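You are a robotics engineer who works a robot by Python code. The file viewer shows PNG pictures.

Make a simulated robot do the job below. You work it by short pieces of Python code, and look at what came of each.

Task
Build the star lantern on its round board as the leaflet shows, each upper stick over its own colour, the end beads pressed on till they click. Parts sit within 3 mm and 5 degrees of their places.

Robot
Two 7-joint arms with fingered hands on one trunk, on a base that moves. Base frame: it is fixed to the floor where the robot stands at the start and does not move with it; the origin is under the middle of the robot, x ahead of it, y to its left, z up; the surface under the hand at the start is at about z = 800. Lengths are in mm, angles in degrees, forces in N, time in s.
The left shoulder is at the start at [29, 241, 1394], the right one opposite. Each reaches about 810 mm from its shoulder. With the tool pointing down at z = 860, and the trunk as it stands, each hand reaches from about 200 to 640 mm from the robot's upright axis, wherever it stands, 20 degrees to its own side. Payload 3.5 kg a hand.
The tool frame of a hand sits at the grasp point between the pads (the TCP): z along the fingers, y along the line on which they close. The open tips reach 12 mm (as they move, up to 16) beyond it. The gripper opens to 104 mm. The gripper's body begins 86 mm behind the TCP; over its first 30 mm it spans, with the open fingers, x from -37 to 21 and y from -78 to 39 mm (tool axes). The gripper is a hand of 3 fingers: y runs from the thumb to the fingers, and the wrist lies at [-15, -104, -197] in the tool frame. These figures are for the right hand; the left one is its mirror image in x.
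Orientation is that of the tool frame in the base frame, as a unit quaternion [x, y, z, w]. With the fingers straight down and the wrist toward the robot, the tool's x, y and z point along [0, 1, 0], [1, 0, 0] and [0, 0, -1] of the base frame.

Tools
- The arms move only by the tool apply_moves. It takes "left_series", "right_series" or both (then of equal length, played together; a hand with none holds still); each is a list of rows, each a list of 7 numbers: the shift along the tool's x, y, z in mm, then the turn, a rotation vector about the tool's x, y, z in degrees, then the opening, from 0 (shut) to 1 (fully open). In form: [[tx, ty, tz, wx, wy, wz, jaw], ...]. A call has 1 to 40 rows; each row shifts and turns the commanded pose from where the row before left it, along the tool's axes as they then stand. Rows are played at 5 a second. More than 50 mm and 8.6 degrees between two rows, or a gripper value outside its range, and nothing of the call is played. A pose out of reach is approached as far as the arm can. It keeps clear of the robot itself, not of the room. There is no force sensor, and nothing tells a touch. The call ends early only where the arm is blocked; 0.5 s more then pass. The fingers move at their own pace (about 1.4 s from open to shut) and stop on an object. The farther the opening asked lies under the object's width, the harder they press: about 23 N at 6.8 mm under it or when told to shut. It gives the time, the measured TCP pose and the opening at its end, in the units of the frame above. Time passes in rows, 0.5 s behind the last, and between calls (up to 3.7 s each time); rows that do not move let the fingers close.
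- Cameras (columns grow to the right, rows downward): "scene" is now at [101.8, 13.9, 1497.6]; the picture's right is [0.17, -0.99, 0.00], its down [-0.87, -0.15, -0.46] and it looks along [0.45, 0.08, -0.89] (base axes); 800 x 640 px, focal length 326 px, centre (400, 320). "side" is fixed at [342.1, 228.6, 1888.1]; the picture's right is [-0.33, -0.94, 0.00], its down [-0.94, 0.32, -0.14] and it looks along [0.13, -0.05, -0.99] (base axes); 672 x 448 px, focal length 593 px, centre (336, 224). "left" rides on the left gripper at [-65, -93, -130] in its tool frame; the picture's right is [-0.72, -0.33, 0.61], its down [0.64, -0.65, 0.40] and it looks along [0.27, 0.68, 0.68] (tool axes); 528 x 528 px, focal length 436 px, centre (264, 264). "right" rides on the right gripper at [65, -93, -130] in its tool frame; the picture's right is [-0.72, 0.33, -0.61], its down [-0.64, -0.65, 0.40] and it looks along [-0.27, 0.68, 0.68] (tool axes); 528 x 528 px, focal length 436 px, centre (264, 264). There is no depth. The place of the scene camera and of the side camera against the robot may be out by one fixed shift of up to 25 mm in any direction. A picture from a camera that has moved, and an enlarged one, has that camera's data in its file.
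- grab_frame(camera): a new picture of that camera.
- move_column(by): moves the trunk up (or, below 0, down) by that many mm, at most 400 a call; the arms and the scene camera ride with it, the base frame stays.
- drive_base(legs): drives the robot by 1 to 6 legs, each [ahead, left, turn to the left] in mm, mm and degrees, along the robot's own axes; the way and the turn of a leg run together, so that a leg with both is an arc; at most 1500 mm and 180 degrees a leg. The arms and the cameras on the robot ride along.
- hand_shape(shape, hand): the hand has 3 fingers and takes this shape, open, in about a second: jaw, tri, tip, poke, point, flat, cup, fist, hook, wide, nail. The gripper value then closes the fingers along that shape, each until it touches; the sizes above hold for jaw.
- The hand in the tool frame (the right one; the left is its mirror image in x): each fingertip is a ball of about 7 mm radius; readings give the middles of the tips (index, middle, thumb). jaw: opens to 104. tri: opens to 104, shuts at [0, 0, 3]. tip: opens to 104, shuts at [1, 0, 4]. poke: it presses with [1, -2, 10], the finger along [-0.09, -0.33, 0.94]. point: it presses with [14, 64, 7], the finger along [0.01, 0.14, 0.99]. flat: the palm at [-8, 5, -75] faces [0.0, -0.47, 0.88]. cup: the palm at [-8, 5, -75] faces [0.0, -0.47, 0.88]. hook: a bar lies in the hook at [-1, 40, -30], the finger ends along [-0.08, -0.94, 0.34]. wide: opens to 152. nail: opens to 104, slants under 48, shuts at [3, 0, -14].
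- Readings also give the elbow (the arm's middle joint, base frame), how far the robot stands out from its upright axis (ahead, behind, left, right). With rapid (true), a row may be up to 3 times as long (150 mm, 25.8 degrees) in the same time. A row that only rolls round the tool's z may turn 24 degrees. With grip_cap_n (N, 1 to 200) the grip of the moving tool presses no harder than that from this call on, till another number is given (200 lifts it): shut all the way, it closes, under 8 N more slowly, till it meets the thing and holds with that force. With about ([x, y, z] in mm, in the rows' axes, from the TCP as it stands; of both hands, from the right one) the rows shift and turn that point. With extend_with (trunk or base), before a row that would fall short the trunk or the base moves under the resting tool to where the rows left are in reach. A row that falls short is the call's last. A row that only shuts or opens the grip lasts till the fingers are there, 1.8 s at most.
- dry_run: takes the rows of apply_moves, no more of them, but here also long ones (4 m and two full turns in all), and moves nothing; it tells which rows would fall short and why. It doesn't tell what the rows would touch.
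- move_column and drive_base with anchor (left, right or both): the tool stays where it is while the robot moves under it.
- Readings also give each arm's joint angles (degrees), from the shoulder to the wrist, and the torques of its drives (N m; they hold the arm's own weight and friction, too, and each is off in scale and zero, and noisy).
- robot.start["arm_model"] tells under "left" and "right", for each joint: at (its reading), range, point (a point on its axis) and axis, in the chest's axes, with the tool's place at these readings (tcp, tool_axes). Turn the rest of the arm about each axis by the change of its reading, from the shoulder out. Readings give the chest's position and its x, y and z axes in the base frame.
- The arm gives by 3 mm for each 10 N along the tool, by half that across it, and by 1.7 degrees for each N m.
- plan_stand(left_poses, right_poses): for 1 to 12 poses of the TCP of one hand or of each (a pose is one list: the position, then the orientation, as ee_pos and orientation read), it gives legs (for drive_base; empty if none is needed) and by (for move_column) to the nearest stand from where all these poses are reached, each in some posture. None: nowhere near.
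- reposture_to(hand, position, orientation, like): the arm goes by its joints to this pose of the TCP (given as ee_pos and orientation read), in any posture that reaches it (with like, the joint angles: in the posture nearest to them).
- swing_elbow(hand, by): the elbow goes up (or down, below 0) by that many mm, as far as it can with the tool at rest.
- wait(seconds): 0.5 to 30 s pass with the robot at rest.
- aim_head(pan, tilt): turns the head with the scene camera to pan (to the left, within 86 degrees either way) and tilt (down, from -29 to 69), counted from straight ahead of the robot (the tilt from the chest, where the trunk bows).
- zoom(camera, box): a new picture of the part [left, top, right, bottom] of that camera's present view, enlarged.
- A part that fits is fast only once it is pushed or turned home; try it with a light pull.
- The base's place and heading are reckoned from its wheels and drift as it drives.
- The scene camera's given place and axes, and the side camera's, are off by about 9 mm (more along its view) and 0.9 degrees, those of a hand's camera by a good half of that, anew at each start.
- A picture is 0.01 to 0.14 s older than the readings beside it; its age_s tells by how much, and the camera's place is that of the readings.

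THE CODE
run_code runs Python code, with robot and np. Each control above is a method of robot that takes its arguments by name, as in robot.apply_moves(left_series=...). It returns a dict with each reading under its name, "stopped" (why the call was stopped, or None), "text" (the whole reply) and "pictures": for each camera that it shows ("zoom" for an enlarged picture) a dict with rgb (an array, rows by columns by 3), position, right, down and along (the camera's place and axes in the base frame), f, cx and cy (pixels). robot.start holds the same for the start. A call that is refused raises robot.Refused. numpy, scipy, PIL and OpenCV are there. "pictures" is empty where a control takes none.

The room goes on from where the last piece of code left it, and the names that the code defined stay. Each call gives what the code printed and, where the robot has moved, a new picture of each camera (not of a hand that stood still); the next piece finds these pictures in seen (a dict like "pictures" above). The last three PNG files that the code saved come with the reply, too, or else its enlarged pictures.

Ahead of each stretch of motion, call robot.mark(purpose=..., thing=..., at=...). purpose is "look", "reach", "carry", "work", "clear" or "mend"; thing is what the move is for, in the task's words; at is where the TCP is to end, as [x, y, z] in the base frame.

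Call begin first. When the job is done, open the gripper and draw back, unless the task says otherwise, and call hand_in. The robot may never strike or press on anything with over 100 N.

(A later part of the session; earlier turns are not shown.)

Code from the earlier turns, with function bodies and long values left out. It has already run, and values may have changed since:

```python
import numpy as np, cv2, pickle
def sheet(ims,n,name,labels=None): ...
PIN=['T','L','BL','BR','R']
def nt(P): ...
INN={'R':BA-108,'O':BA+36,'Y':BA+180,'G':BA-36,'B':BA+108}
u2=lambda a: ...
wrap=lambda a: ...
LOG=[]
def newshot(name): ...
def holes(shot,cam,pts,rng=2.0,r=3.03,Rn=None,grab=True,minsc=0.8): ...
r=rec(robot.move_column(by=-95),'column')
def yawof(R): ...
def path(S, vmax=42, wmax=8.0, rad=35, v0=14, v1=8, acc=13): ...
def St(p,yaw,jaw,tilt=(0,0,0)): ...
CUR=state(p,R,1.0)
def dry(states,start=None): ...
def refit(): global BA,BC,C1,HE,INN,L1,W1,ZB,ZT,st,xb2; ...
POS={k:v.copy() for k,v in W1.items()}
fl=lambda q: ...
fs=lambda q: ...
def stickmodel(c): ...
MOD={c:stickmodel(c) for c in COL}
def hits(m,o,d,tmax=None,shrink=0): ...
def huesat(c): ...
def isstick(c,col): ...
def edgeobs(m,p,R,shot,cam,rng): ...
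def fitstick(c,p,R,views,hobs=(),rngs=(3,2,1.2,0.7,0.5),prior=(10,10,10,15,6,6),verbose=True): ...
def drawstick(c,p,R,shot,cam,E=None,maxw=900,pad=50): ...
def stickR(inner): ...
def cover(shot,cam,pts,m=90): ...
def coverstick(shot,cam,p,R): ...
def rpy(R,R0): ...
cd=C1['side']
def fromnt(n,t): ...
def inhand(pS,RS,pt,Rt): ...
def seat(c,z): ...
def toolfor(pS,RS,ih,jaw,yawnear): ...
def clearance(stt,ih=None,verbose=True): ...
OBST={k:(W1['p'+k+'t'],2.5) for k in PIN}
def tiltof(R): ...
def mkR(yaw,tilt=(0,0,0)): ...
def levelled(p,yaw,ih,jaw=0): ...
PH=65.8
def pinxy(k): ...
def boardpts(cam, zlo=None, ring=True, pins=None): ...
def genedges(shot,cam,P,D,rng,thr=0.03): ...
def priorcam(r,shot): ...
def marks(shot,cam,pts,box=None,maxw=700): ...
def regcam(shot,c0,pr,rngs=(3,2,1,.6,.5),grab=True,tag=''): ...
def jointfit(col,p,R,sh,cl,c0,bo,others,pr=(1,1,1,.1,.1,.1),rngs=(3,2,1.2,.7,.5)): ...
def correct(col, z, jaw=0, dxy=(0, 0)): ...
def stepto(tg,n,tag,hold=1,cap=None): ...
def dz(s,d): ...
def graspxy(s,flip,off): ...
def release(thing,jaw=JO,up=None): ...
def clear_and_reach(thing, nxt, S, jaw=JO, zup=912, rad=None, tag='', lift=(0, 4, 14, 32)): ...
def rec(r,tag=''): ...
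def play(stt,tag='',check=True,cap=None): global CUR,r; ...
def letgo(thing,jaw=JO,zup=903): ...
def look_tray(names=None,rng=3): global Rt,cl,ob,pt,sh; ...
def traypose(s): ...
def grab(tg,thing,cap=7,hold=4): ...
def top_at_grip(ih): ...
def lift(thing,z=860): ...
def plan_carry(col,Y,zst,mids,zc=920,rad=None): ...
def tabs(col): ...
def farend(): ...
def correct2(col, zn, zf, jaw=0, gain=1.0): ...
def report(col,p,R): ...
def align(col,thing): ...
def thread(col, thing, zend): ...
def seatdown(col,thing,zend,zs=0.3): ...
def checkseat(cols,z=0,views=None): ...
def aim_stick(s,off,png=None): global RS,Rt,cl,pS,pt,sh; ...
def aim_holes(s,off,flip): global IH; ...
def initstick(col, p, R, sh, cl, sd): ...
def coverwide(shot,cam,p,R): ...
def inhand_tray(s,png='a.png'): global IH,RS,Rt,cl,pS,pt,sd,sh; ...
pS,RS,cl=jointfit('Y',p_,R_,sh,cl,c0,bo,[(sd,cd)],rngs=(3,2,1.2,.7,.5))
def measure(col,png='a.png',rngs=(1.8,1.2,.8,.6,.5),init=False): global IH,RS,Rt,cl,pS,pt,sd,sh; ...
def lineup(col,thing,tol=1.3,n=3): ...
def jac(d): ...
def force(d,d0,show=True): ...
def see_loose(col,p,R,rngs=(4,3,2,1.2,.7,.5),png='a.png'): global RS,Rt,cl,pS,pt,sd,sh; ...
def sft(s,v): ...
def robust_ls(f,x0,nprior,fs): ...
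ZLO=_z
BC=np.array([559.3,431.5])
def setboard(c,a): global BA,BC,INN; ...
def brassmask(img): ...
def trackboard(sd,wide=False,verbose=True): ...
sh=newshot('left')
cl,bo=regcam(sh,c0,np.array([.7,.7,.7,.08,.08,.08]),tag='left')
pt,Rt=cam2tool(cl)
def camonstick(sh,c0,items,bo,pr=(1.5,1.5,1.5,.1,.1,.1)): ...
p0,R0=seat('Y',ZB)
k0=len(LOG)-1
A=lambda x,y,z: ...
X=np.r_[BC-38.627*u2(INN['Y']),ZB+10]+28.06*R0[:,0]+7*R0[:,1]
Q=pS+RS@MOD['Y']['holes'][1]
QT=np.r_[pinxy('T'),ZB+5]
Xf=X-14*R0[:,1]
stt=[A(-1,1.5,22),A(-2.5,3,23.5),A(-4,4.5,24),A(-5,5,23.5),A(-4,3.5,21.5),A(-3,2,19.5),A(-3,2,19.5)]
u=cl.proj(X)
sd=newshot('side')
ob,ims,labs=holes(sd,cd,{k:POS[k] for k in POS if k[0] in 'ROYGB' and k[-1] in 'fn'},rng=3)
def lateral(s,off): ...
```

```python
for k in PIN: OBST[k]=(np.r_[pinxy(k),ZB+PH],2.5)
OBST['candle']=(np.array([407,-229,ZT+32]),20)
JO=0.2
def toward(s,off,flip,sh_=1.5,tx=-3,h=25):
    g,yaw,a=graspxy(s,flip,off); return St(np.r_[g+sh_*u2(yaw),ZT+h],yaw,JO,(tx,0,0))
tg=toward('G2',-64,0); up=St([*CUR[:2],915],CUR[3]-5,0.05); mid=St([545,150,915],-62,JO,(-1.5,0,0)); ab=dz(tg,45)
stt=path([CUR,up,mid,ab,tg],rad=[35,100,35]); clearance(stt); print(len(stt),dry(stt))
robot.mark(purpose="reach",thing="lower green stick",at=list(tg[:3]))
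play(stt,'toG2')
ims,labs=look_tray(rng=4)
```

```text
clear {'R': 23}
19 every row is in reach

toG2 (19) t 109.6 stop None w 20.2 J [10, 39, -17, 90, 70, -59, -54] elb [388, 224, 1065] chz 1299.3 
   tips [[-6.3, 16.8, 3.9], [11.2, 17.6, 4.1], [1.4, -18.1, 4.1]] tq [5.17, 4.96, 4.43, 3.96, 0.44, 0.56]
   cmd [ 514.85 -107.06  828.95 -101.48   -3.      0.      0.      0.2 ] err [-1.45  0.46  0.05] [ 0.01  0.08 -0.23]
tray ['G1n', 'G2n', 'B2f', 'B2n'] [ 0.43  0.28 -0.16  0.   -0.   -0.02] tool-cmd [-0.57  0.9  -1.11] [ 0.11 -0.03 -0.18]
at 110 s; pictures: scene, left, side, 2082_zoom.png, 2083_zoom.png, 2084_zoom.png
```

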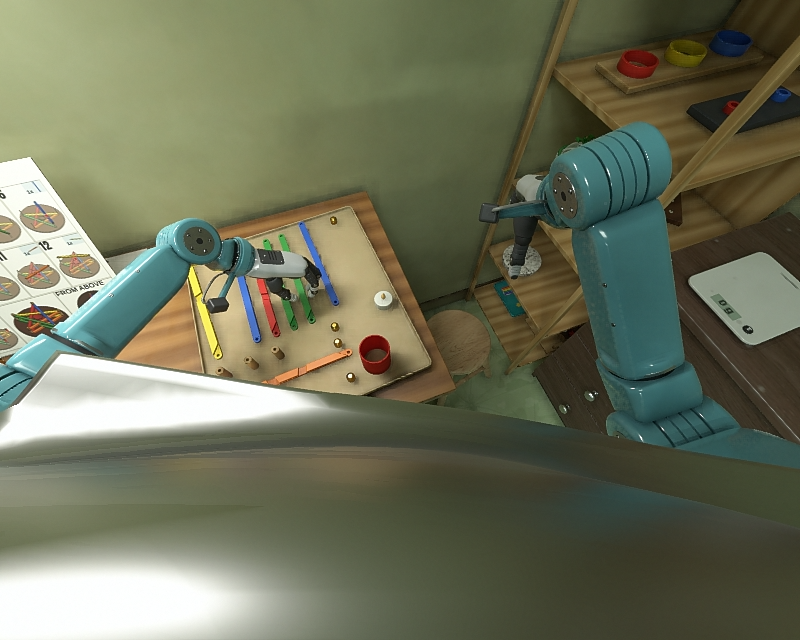

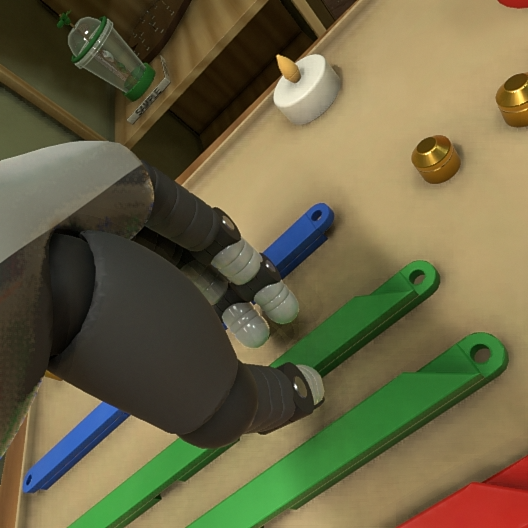

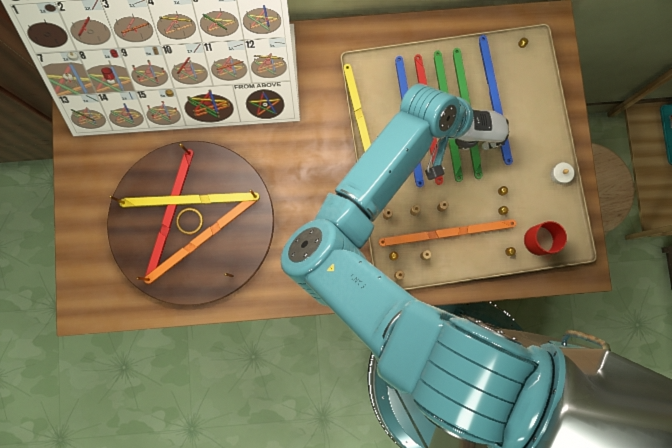

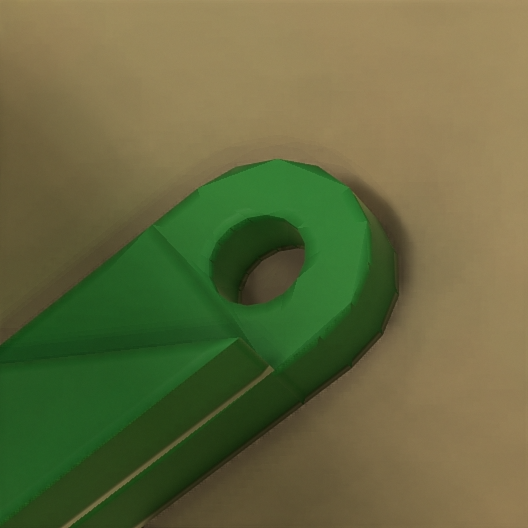

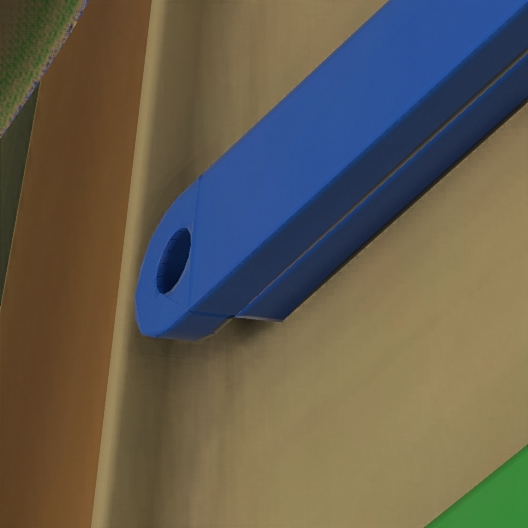

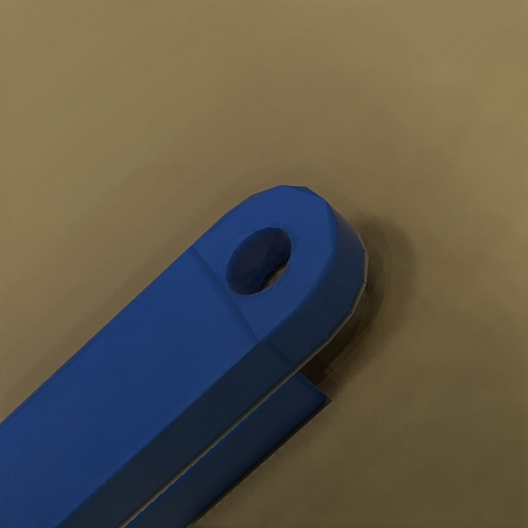

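```python
def descend(s,off,flip,thing,hg=11.4,sh_=1.5,tx=-3):
    want=toward(s,off,flip,sh_,tx,hg); e=rpy(Rt,mkR(CUR[3],CUR[4:7]))
    tg=St(want[:3]-(pt-CUR[:3]),CUR[3]+wrap(want[3]-yawof(Rt)),CUR[7],CUR[4:7]+want[4:7]-tiltof(Rt))
    robot.mark(purpose="reach",thing=thing,at=list(tg[:3])); h=CUR[2]-tg[2]
    play([dz(tg,h*.65),dz(tg,h*.28),dz(tg,h*.07),tg],'down',check=False)
    look_tray(rng=3); p0,R0=traypose(s); print('TCP in stick frame',R0.T@(pt-p0),'want',R0.T@(want[:3]-p0))
descend('G2',-64,0,'lower green stick'); force(LOG[-1],LOG[-2])
u=cl.proj(pt); sh.fill(robot,(u[0]-500,u[1]-500,u[0]+550,u[1]+550)); sheet([sh.crop(u,500,1)],1,'a.png')
```

```text
down (4) t 110.8 stop None w 20.8 J [11, 38, -18, 87, 71, -58, -56] elb [388, 218, 1059] chz 1299.4 
   tips [[-6.3, 16.8, 3.9], [11.2, 17.6, 4.1], [-0.3, -18.5, 2.8]] tq [5.01, 4.08, 2.92, 2.8, 0.12, 0.32]
   cmd [ 515.42 -107.96  816.47 -101.66   -3.11    0.04   -0.      0.2 ] err [ 0.08 -1.14  0.43] [0.36 0.12 0.17]
tray ['G1n', 'G2n', 'B2f', 'B2n'] [ 0.28 -0.11 -0.08  0.02 -0.08 -0.07] tool-cmd [ 0.28 -0.93  0.63] [0.28 0.04 0.12]
TCP in stick frame [62.8   3.12 13.14] want [64.   1.5 11.4]
force on hand [0.26 1.   4.42] sd [0.42 0.78 1.01] res [ 1.27 -0.26 -0.41 -0.22 -0.07 -0.11  0.01]
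at 111 s; pictures: scene, left, side, a.png
```

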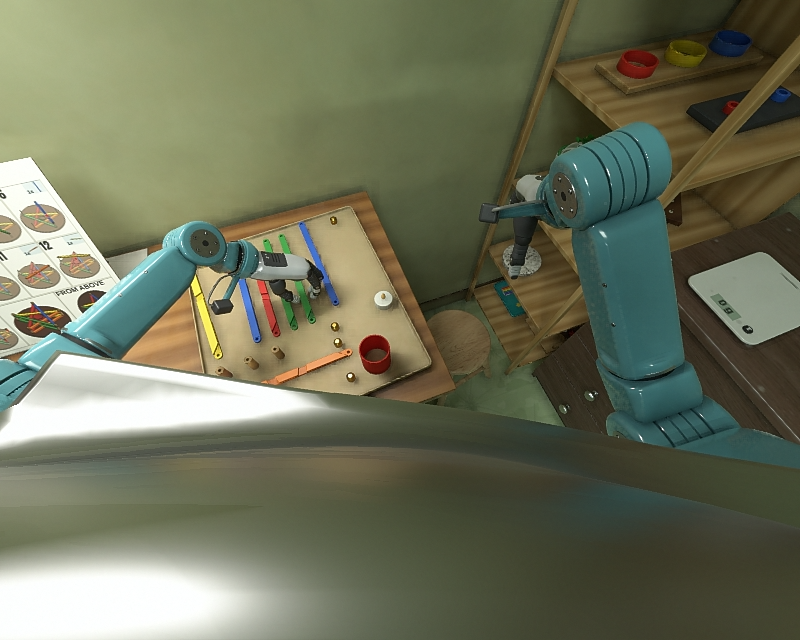

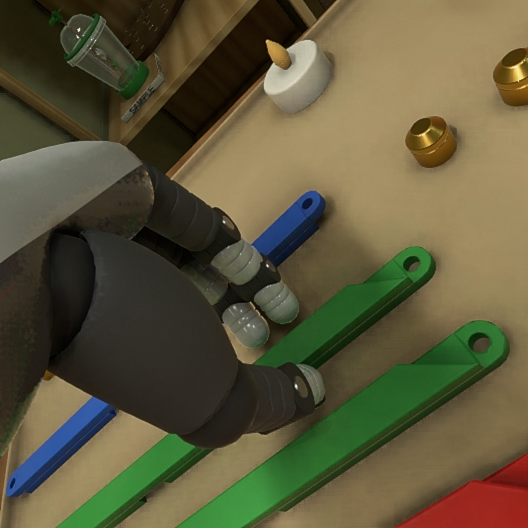

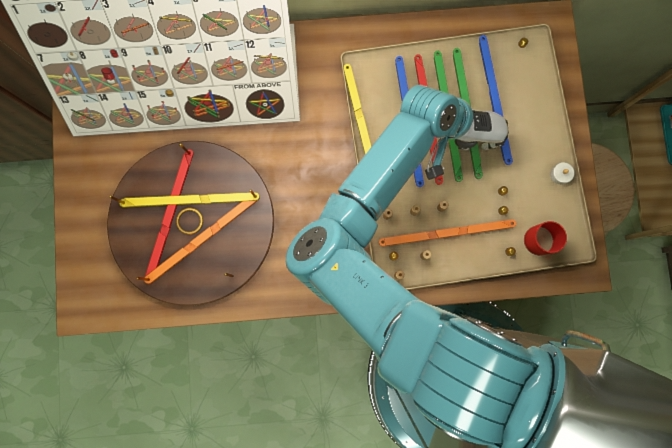

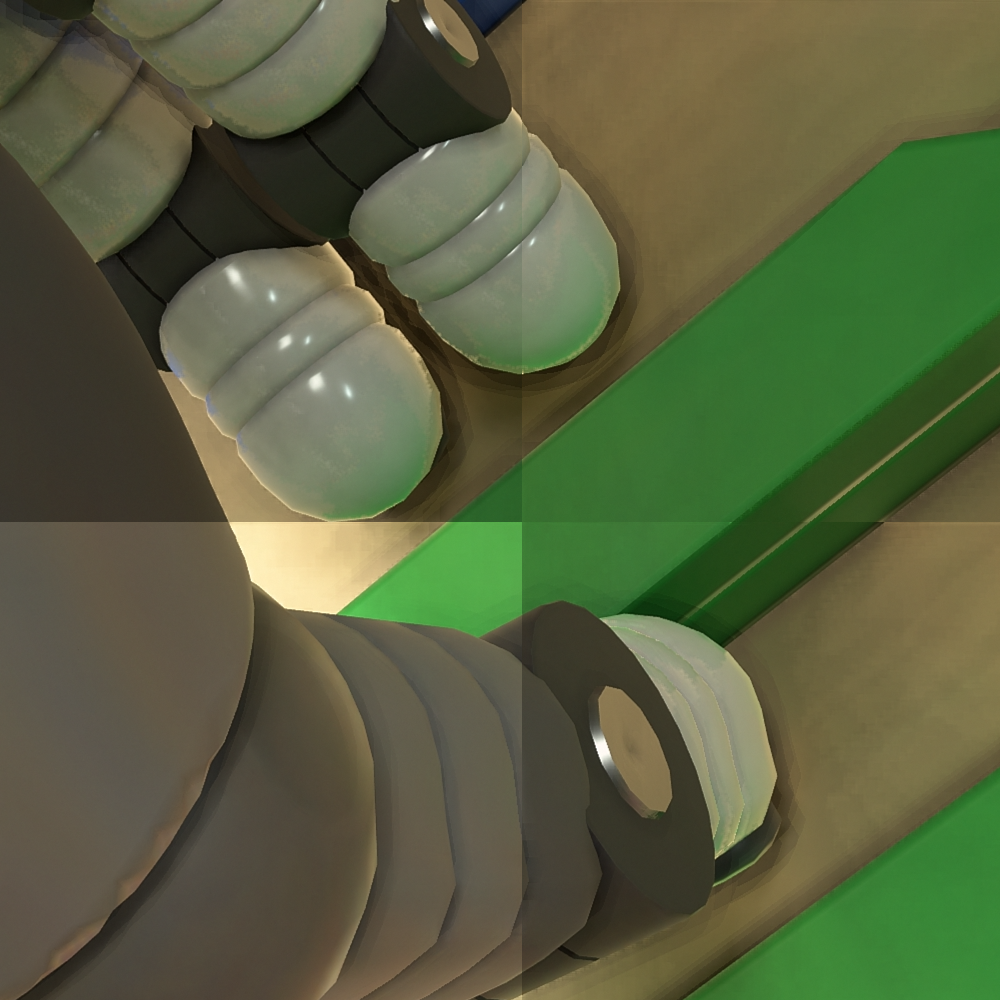

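```python
tg=sft(CUR,np.r_[-1.0*u2(CUR[3]),-1.4]); tg[4]=1.5
robot.mark(purpose="reach",thing="lower green stick",at=list(tg[:3]))
stepto(tg,2,'level',hold=0); look_tray(rng=3); p0,R0=traypose('G2'); print('TCP in stick frame',R0.T@(pt-p0)); force(LOG[-1],LOG[-3])
print('tips above tray',(pt+np.array(r['left_fingertips'])@Rt.T-p0)@R0)
u=cl.proj(pt); sh.fill(robot,(u[0]-500,u[1]-500,u[0]+550,u[1]+550)); sheet([sh.crop(u,500,1)],1,'a.png')
```

```text
level (2) t 111.7 stop None w 19.3 J [13, 38, -20, 88, 66, -60, -51] elb [391, 213, 1062] chz 1299.3 
   tips [[-6.3, 16.8, 3.9], [11.2, 17.6, 4.1], [-0.6, -18.6, 3.8]] tq [4.15, 4.89, 3.36, 2.28, 0.08, -0.01]
   cmd [ 515.62 -106.98  815.07 -101.66    1.5     0.04   -0.      0.2 ] err [-1.32 -2.82  1.93] [-0.34  0.07  0.04]
off: G2n [7.8 9.4]
tray ['G1n', 'B2n'] [-0.15  0.24  0.24 -0.02 -0.01 -0.01] tool-cmd [-0.58 -2.01  1.74] [-0.24  0.07  0.04]
TCP in stick frame [63.43  3.35 12.85]
force on hand [ 0.11 -1.32  3.86] sd [0.42 0.73 1.03] res [ 0.92 -0.41 -0.12 -0.34  0.06 -0.13 -0.08]
tips above tray [[ 69.78  20.04   8.57]
 [ 52.28  20.9    8.39]
 [ 63.95 -15.33   9.46]]
at 112 s; pictures: scene, left, side, a.png
```

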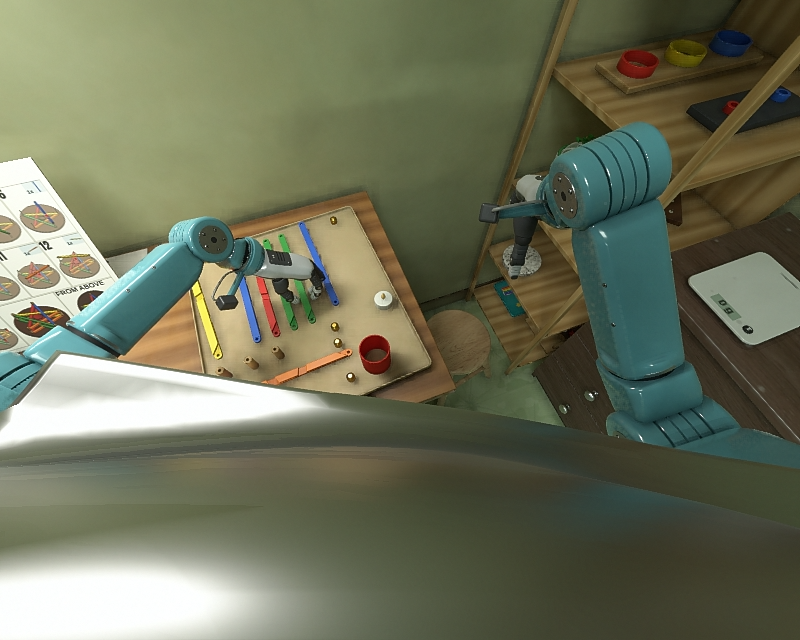

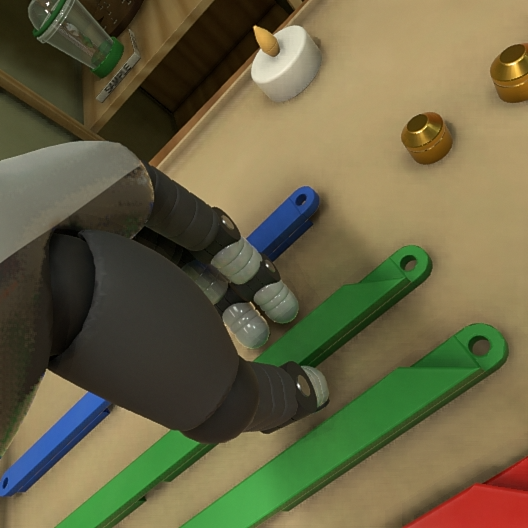

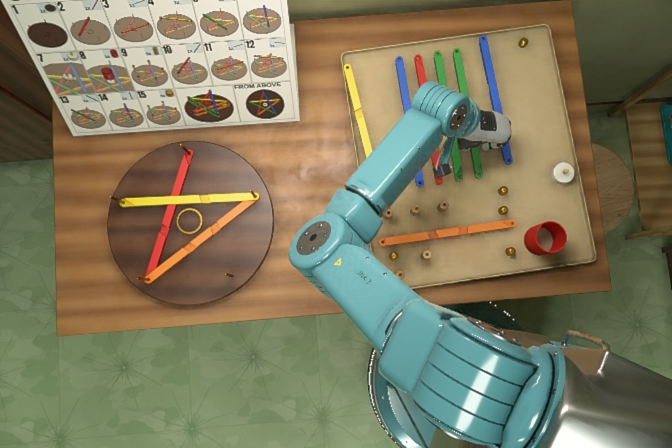

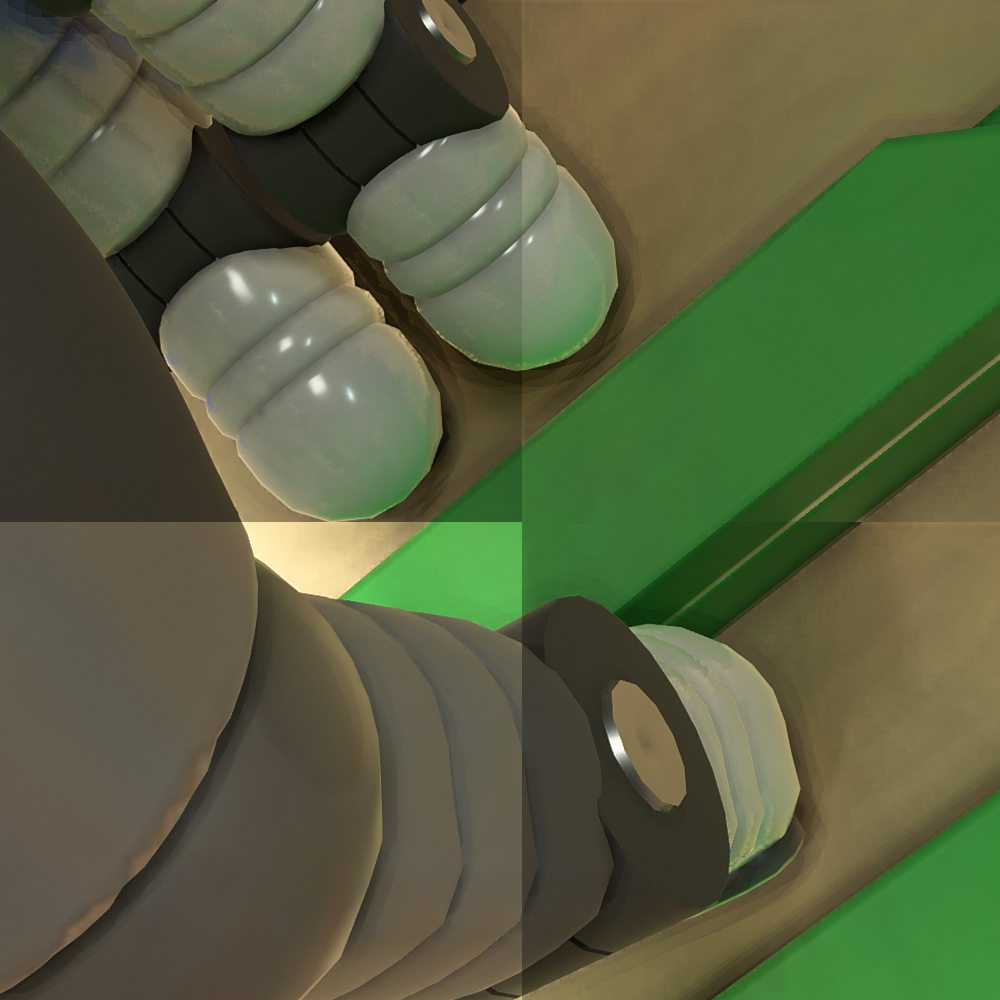

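```python
c=sft(CUR,np.r_[0.5*u2(CUR[3]),0.6]); c[7]=0
robot.mark(purpose="reach",thing="lower green stick",at=list(c[:3]))
play([c]*4,'close',check=False,cap=7)
p0,R0=traypose('G2'); IH=inhand(p0+R0@[0,2,0],R0,pt,Rt)
POS.pop('G2f'); POS.pop('G2n')
inhand_tray('G2'); print('stick over tray',pS[2]-ZT,rpy(RS,R0))
```

```text
close (4) t 113.1 stop None w 4.9 J [13, 38, -20, 88, 66, -60, -51] elb [391, 213, 1062] chz 1299.3 
   tips [[-5.5, 11.8, 4.5], [11.3, 10.9, 4.7], [-1.1, -13.1, 4.4]] tq [4.26, 4.99, 3.09, 2.46, -0.16, -0.04]
   cmd [ 515.52 -107.47  815.67 -101.66    1.5     0.04   -0.      0.  ] err [-0.72 -2.73  1.83] [-0.45  0.08  0.04]
init [-3.  0.  0.  0.] 62
joint [(104, 0.11), (70, 0.5), (0, None), (4, 0.14), (4, 0.29)] [(0, 1), (1, 1)] cam [-0.21 -0.33  0.25  0.03 -0.    0.02] sd [0.23 0.24 0.83 0.51 0.24 0.08]
in hand moved [-0.07 -0.89  1.06] [ 0.03 -1.46  0.97] top at grip [-0.09 -1.15  2.3 ]
stick over tray -0.6292360002970554 [ 0.14 -1.45  0.95]
at 113 s; pictures: scene, left, side, a.png
```

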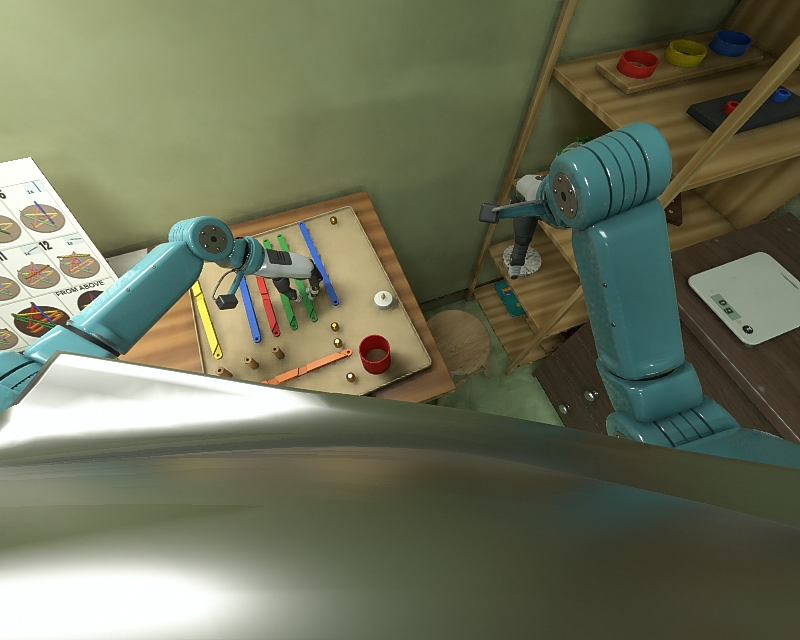

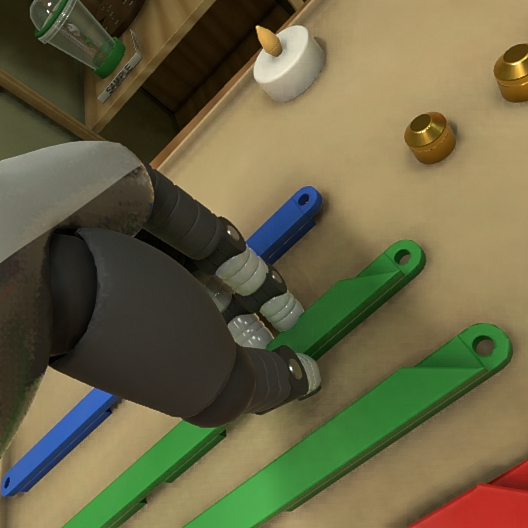

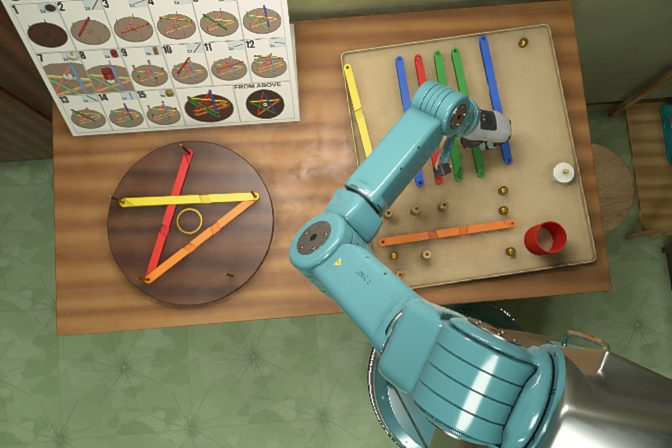

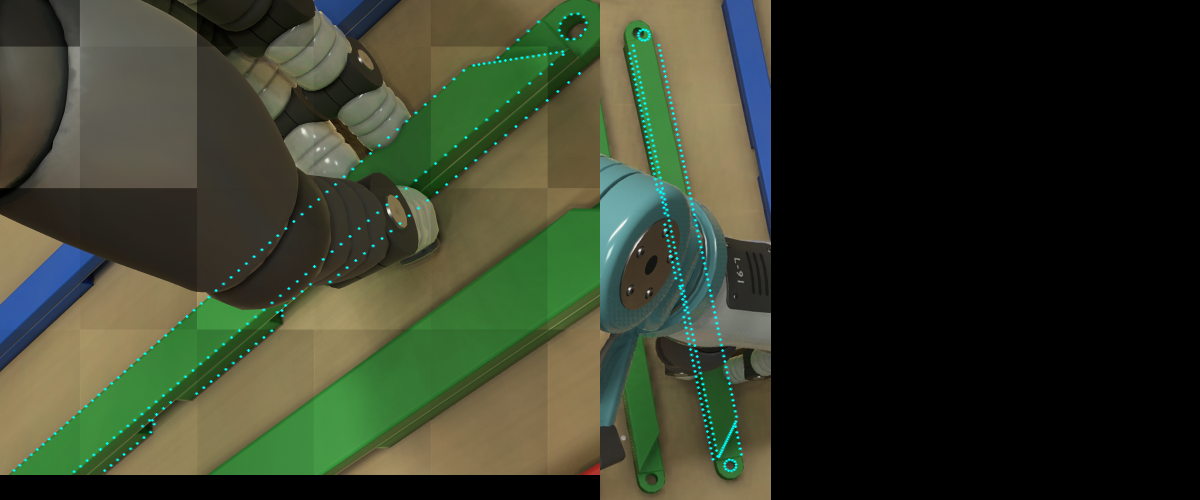

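```python
def lift(thing,z=860,cap=None):
    robot.mark(purpose="carry",thing=thing,at=[*CUR[:2],z]); h=z-CUR[2]
    play([dz(CUR,d) for d in (3,10,20,32,43) if d<h-4]+[dz(CUR,h)],'lift',check=False,cap=cap)
lift('lower green stick',862,cap=9)
inhand_tray('G2')
```

```text
lift (5) t 114.6 stop None w 5.2 J [13, 42, -18, 96, 66, -65, -44] elb [405, 225, 1076] chz 1299.3 
   tips [[-6.1, 10.8, 4.7], [11.0, 10.2, 4.2], [0.0, -13.1, 3.7]] tq [5.66, 5.03, 4.68, 3.75, 0.41, 0.54]
   cmd [ 515.52 -107.47  862.   -101.66    1.5     0.04   -0.      0.  ] err [-0.22 -1.23  0.8 ] [-0.01 -0.08  0.16]
init [-1.  -2.  -1.  -0.7] 81
joint [(130, 0.19), (85, 0.29), (0, None), (4, 0.6), (4, 0.39), (4, 0.11)] [(0, 1), (1, -1), (1, 1)] cam [ 0.16  0.79 -0.24 -0.04  0.02 -0.03] sd [0.22 0.21 0.64 0.46 0.13 0.05]
in hand moved [-0.42 -1.74  2.3 ] [ 0.22 -1.68  1.66] top at grip [-0.21 -1.12  2.69]
at 115 s; pictures: scene, left, side, a.png
```

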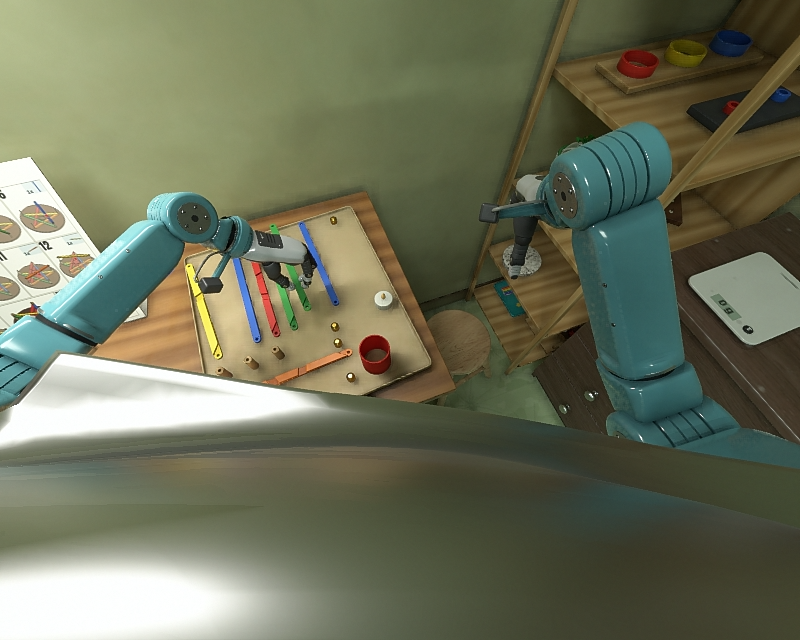

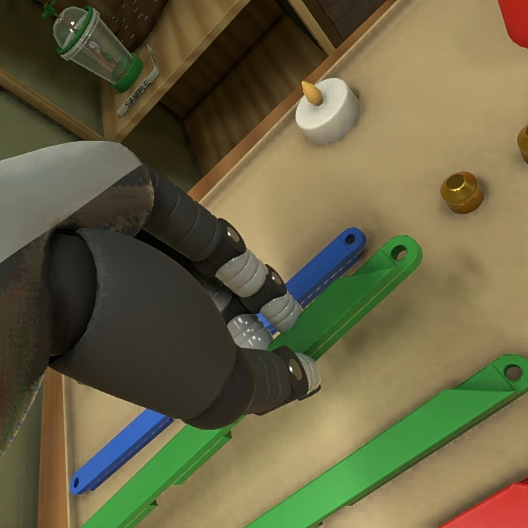

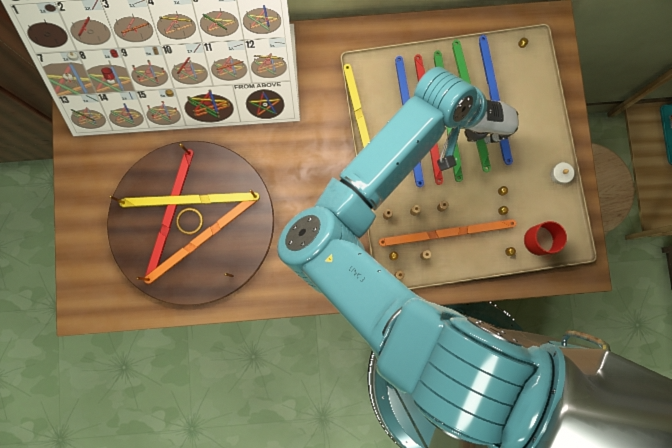

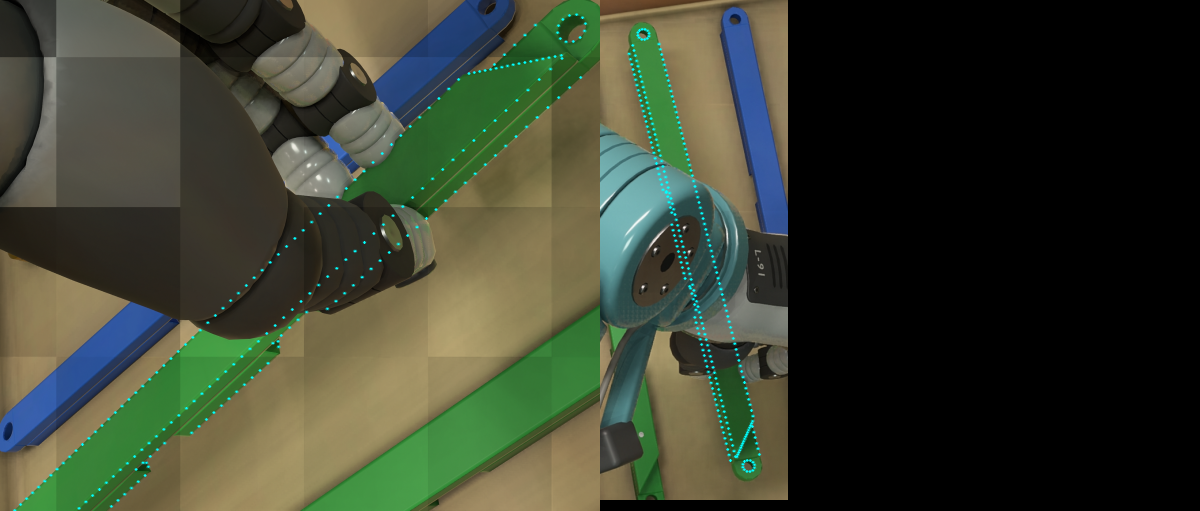

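```python
print(nt(CUR[:3]), nt(toolfor(*seat('G',ZB+78),IH,0,-52)[:3]))
stt=plan_carry('G',-52,ZB+77,[(455,260,-72)],zc=915)
robot.mark(purpose="carry",thing="lower green stick",at=list(stt[-1][:3]))
play(stt,'carryG2'); o=measure('G',init=True)
```

```text
[525.93  26.71 862.  ] [361.9  527.72 905.53]
clear {'leaflet': 36, 'T': 29, 'L': 9, 'BR': 9, 'R': 20}
16 [483.84 418.75 904.53 -56.05   1.58   3.23   0.04   0.  ] every row is in reach

carryG2 (16) t 118.0 stop None w 5.3 J [-49, 24, 74, 86, 90, -78, -82] elb [181, 379, 1131] chz 1299.5 
   tips [[-7.2, 10.8, 4.9], [10.9, 9.6, 2.9], [0.1, -14.2, 3.8]] tq [-5.42, 4.47, 5.08, 2.94, 0.54, 0.28]
   cmd [483.84 418.75 904.53 -56.05   1.58   3.23   0.04   0.  ] err [-0.84 -1.65 -0.73] [ 0.06  0.02 -0.18]
board [557.37 426.92] -17.26 moved [-0.03 -0.02  0.01] inl 123 of 144 med 0.123
left reg [ 0.26  0.71 -0.3   0.04  0.01 -0.1 ] {'side': 54, 'base': 6, 'rin': 19, 'rout': 18, 'tip': 9} of 106 med 0.037
init [ 0.5   0.75 -0.5   0.  ] 138
joint [(140, 0.36), (159, 0.3), (106, 0.16), (4, 0.25), (4, 2.05), (4, 0.49)] [(0, 1), (1, -1), (1, 1)] cam [ 0.18  0.47 -0.08 -0.01  0.05 -0.07] sd [0.07 0.05 0.16 0.32 0.07 0.02]
in hand moved [ 0.41  0.54 -0.35] [ 1.64  0.73 -0.68] top [-0.2  -1.59  3.19] tool-cmd [-0.65 -1.55 -1.52] [ 0.15 -0.02 -0.23]
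STICK rpy [ 1.5   0.72 -0.46]  near [ 1.03  0.2  74.32]  far [ 1.12  1.93 82.34]
at 118 s; pictures: scene, left, side, a.png
```

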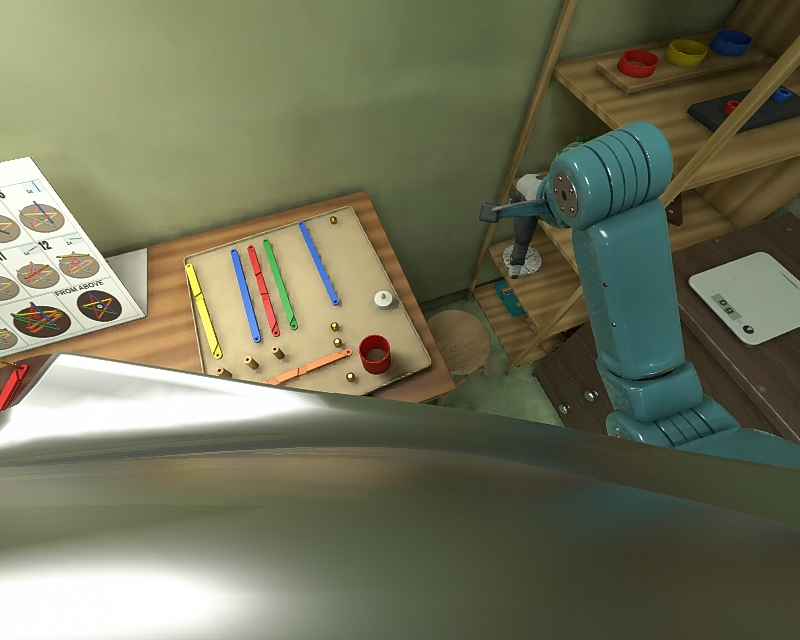

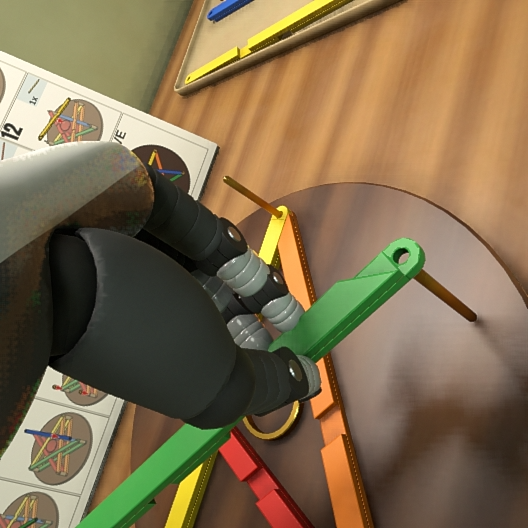

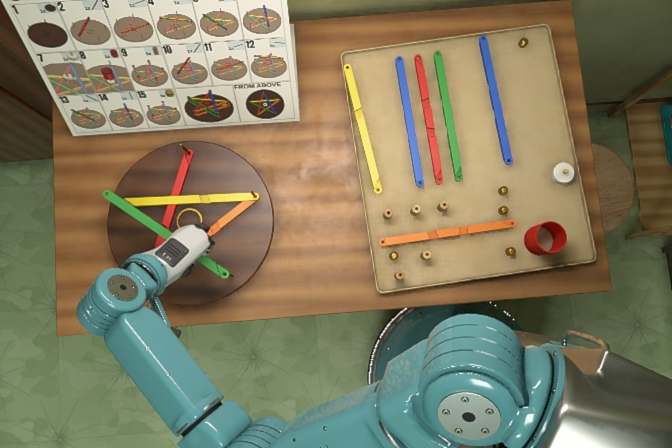

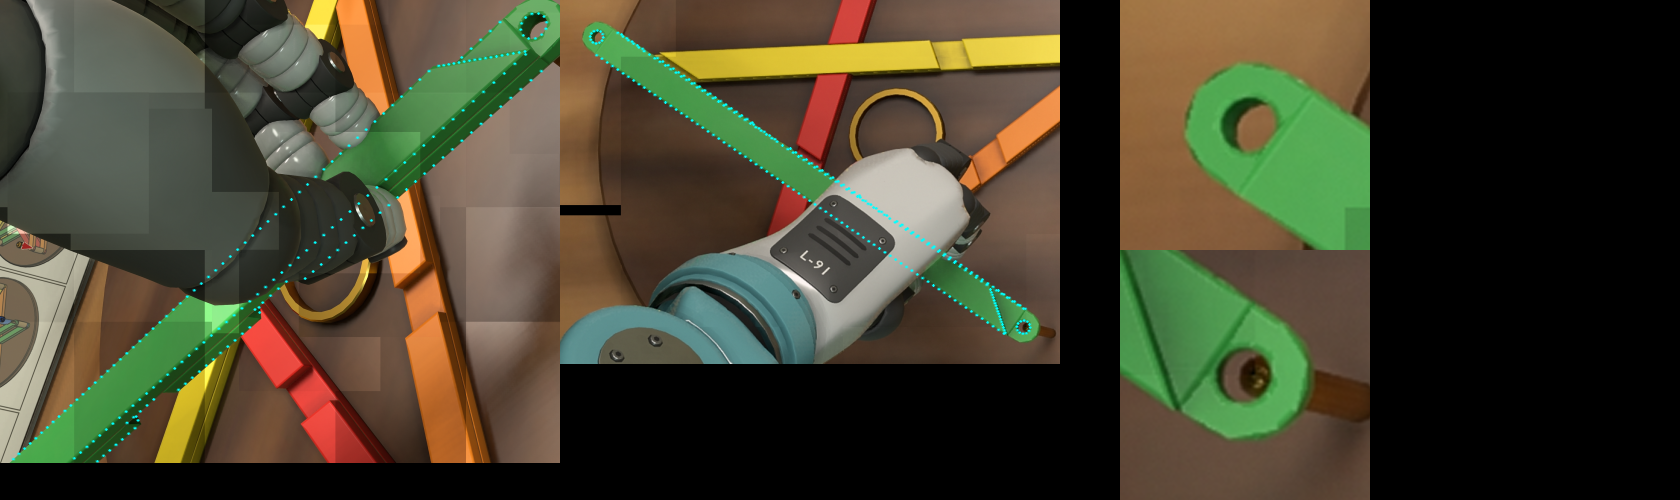

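```python
def step2(col,thing,zn,zf,n=2,hold=0,keeproll=False):
    tg=correct2(col,zn,zf)
    if keeproll: tg[4]=CUR[4]
    robot.mark(purpose="carry",thing=thing,at=list(tg[:3])); stepto(tg,n,'step',hold=hold); return measure(col)
o=step2('G','lower green stick',68.5,74.5)
```

```text
step (2) t 118.7 stop None w 5.3 J [-48, 24, 72, 84, 89, -78, -81] elb [182, 384, 1130] chz 1299.5 
   tips [[-7.2, 10.8, 4.9], [10.9, 9.6, 2.9], [0.1, -14.2, 3.8]] tq [-5.1, 5.09, 5.25, 2.57, 0.49, 0.27]
   cmd [484.61 419.68 898.2  -55.61   3.06   2.68   0.07   0.  ] err [-1.51  0.12 -1.2 ] [-0.17  0.   -0.28]
board [557.36 426.92] -17.25 moved [-0.01  0.01  0.01] inl 116 of 143 med 0.121
left reg [-0.21  0.5  -0.16  0.03 -0.01  0.02] {'side': 50, 'base': 6, 'rin': 13, 'rout': 14, 'tip': 3} of 90 med 0.028
joint [(143, 0.38), (157, 0.38), (90, 0.16), (4, 0.05), (4, 1.12), (4, 0.37)] [(0, 1), (1, -1), (1, 1)] cam [-0.19  0.36  0.03 -0.01  0.    0.03] sd [0.07 0.05 0.16 0.33 0.06 0.02]
in hand moved [-0.    0.3   0.11] [ 0.33 -0.04 -0.17] top [-0.2  -1.54  3.27] tool-cmd [-0.72 -0.46 -2.41] [-0.13 -0.03 -0.26]
STICK rpy [ 0.62  0.18 -0.16]  near [-0.61 -0.91 67.56]  far [-0.59 -0.29 73.33]
at 119 s; pictures: scene, left, side, a.png
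```

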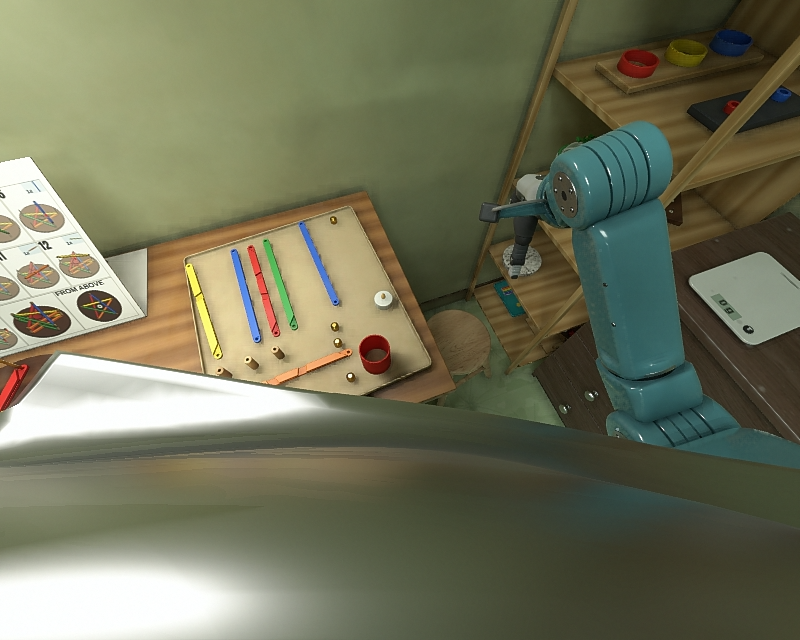

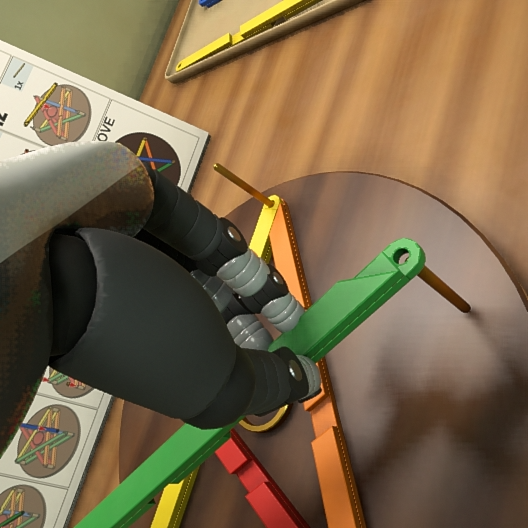

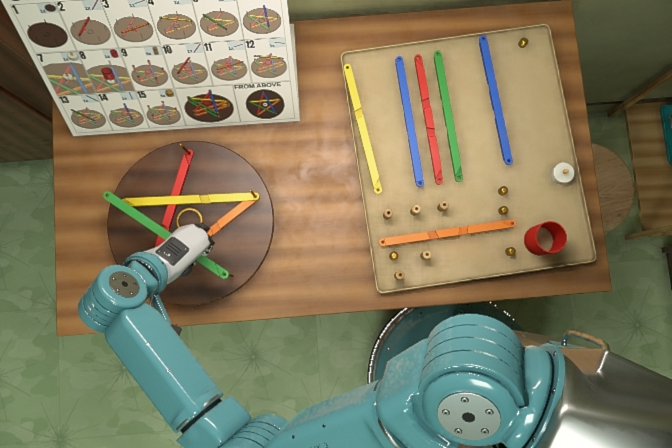

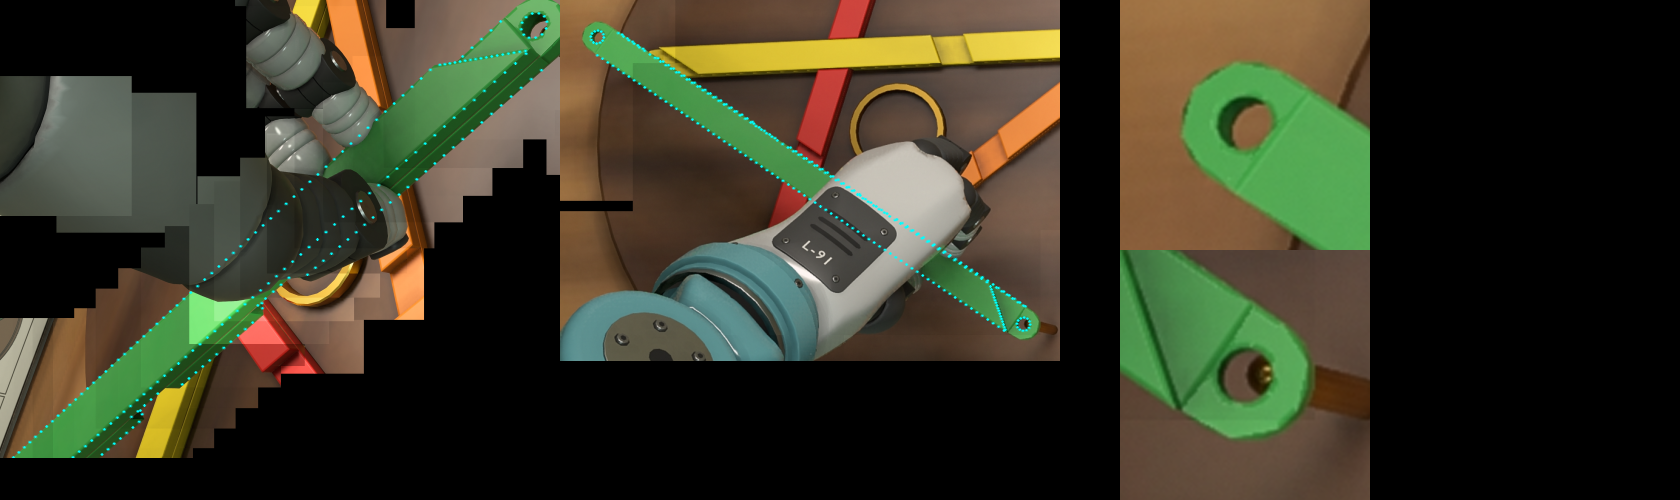

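```python
o=step2('G','lower green stick',65.0,70.5,n=1,hold=1,keeproll=True)
```

```text
step (2) t 119.2 stop None w 5.3 J [-48, 24, 72, 85, 89, -77, -81] elb [182, 382, 1131] chz 1299.5 
   tips [[-7.2, 10.8, 4.9], [10.9, 9.6, 2.9], [0.1, -14.2, 3.8]] tq [-4.93, 4.74, 4.94, 2.86, 0.5, 0.28]
   cmd [484.68 418.61 895.56 -55.46   3.06   2.59   0.08   0.  ] err [ 0.02 -1.01 -0.26] [-0.18  0.1  -0.13]
board [557.36 426.93] -17.26 moved [ 0.    0.   -0.01] inl 117 of 141 med 0.116
left reg [ 0.38  0.51 -0.02  0.04  0.01 -0.06] {'side': 51, 'base': 6, 'rin': 13, 'rout': 14, 'tip': 2} of 94 med 0.039
joint [(143, 0.38), (153, 0.33), (94, 0.2), (4, 0.15), (4, 1.69), (4, 0.33)] [(0, 1), (1, -1), (1, 1)] cam [ 0.37  0.28  0.27 -0.02  0.04 -0.03] sd [0.07 0.04 0.17 0.31 0.07 0.02]
in hand moved [ 0.02 -0.14 -0.11] [-0.12  0.11  0.1 ] top [-0.2  -1.55  3.28] tool-cmd [-0.2  -0.74 -0.6 ] [-0.1   0.09 -0.11]
STICK rpy [ 0.46  0.33 -0.06]  near [-0.29  0.59 66.59]  far [-0.26  0.8  72.95]
at 119 s; pictures: scene, side, a.png
```

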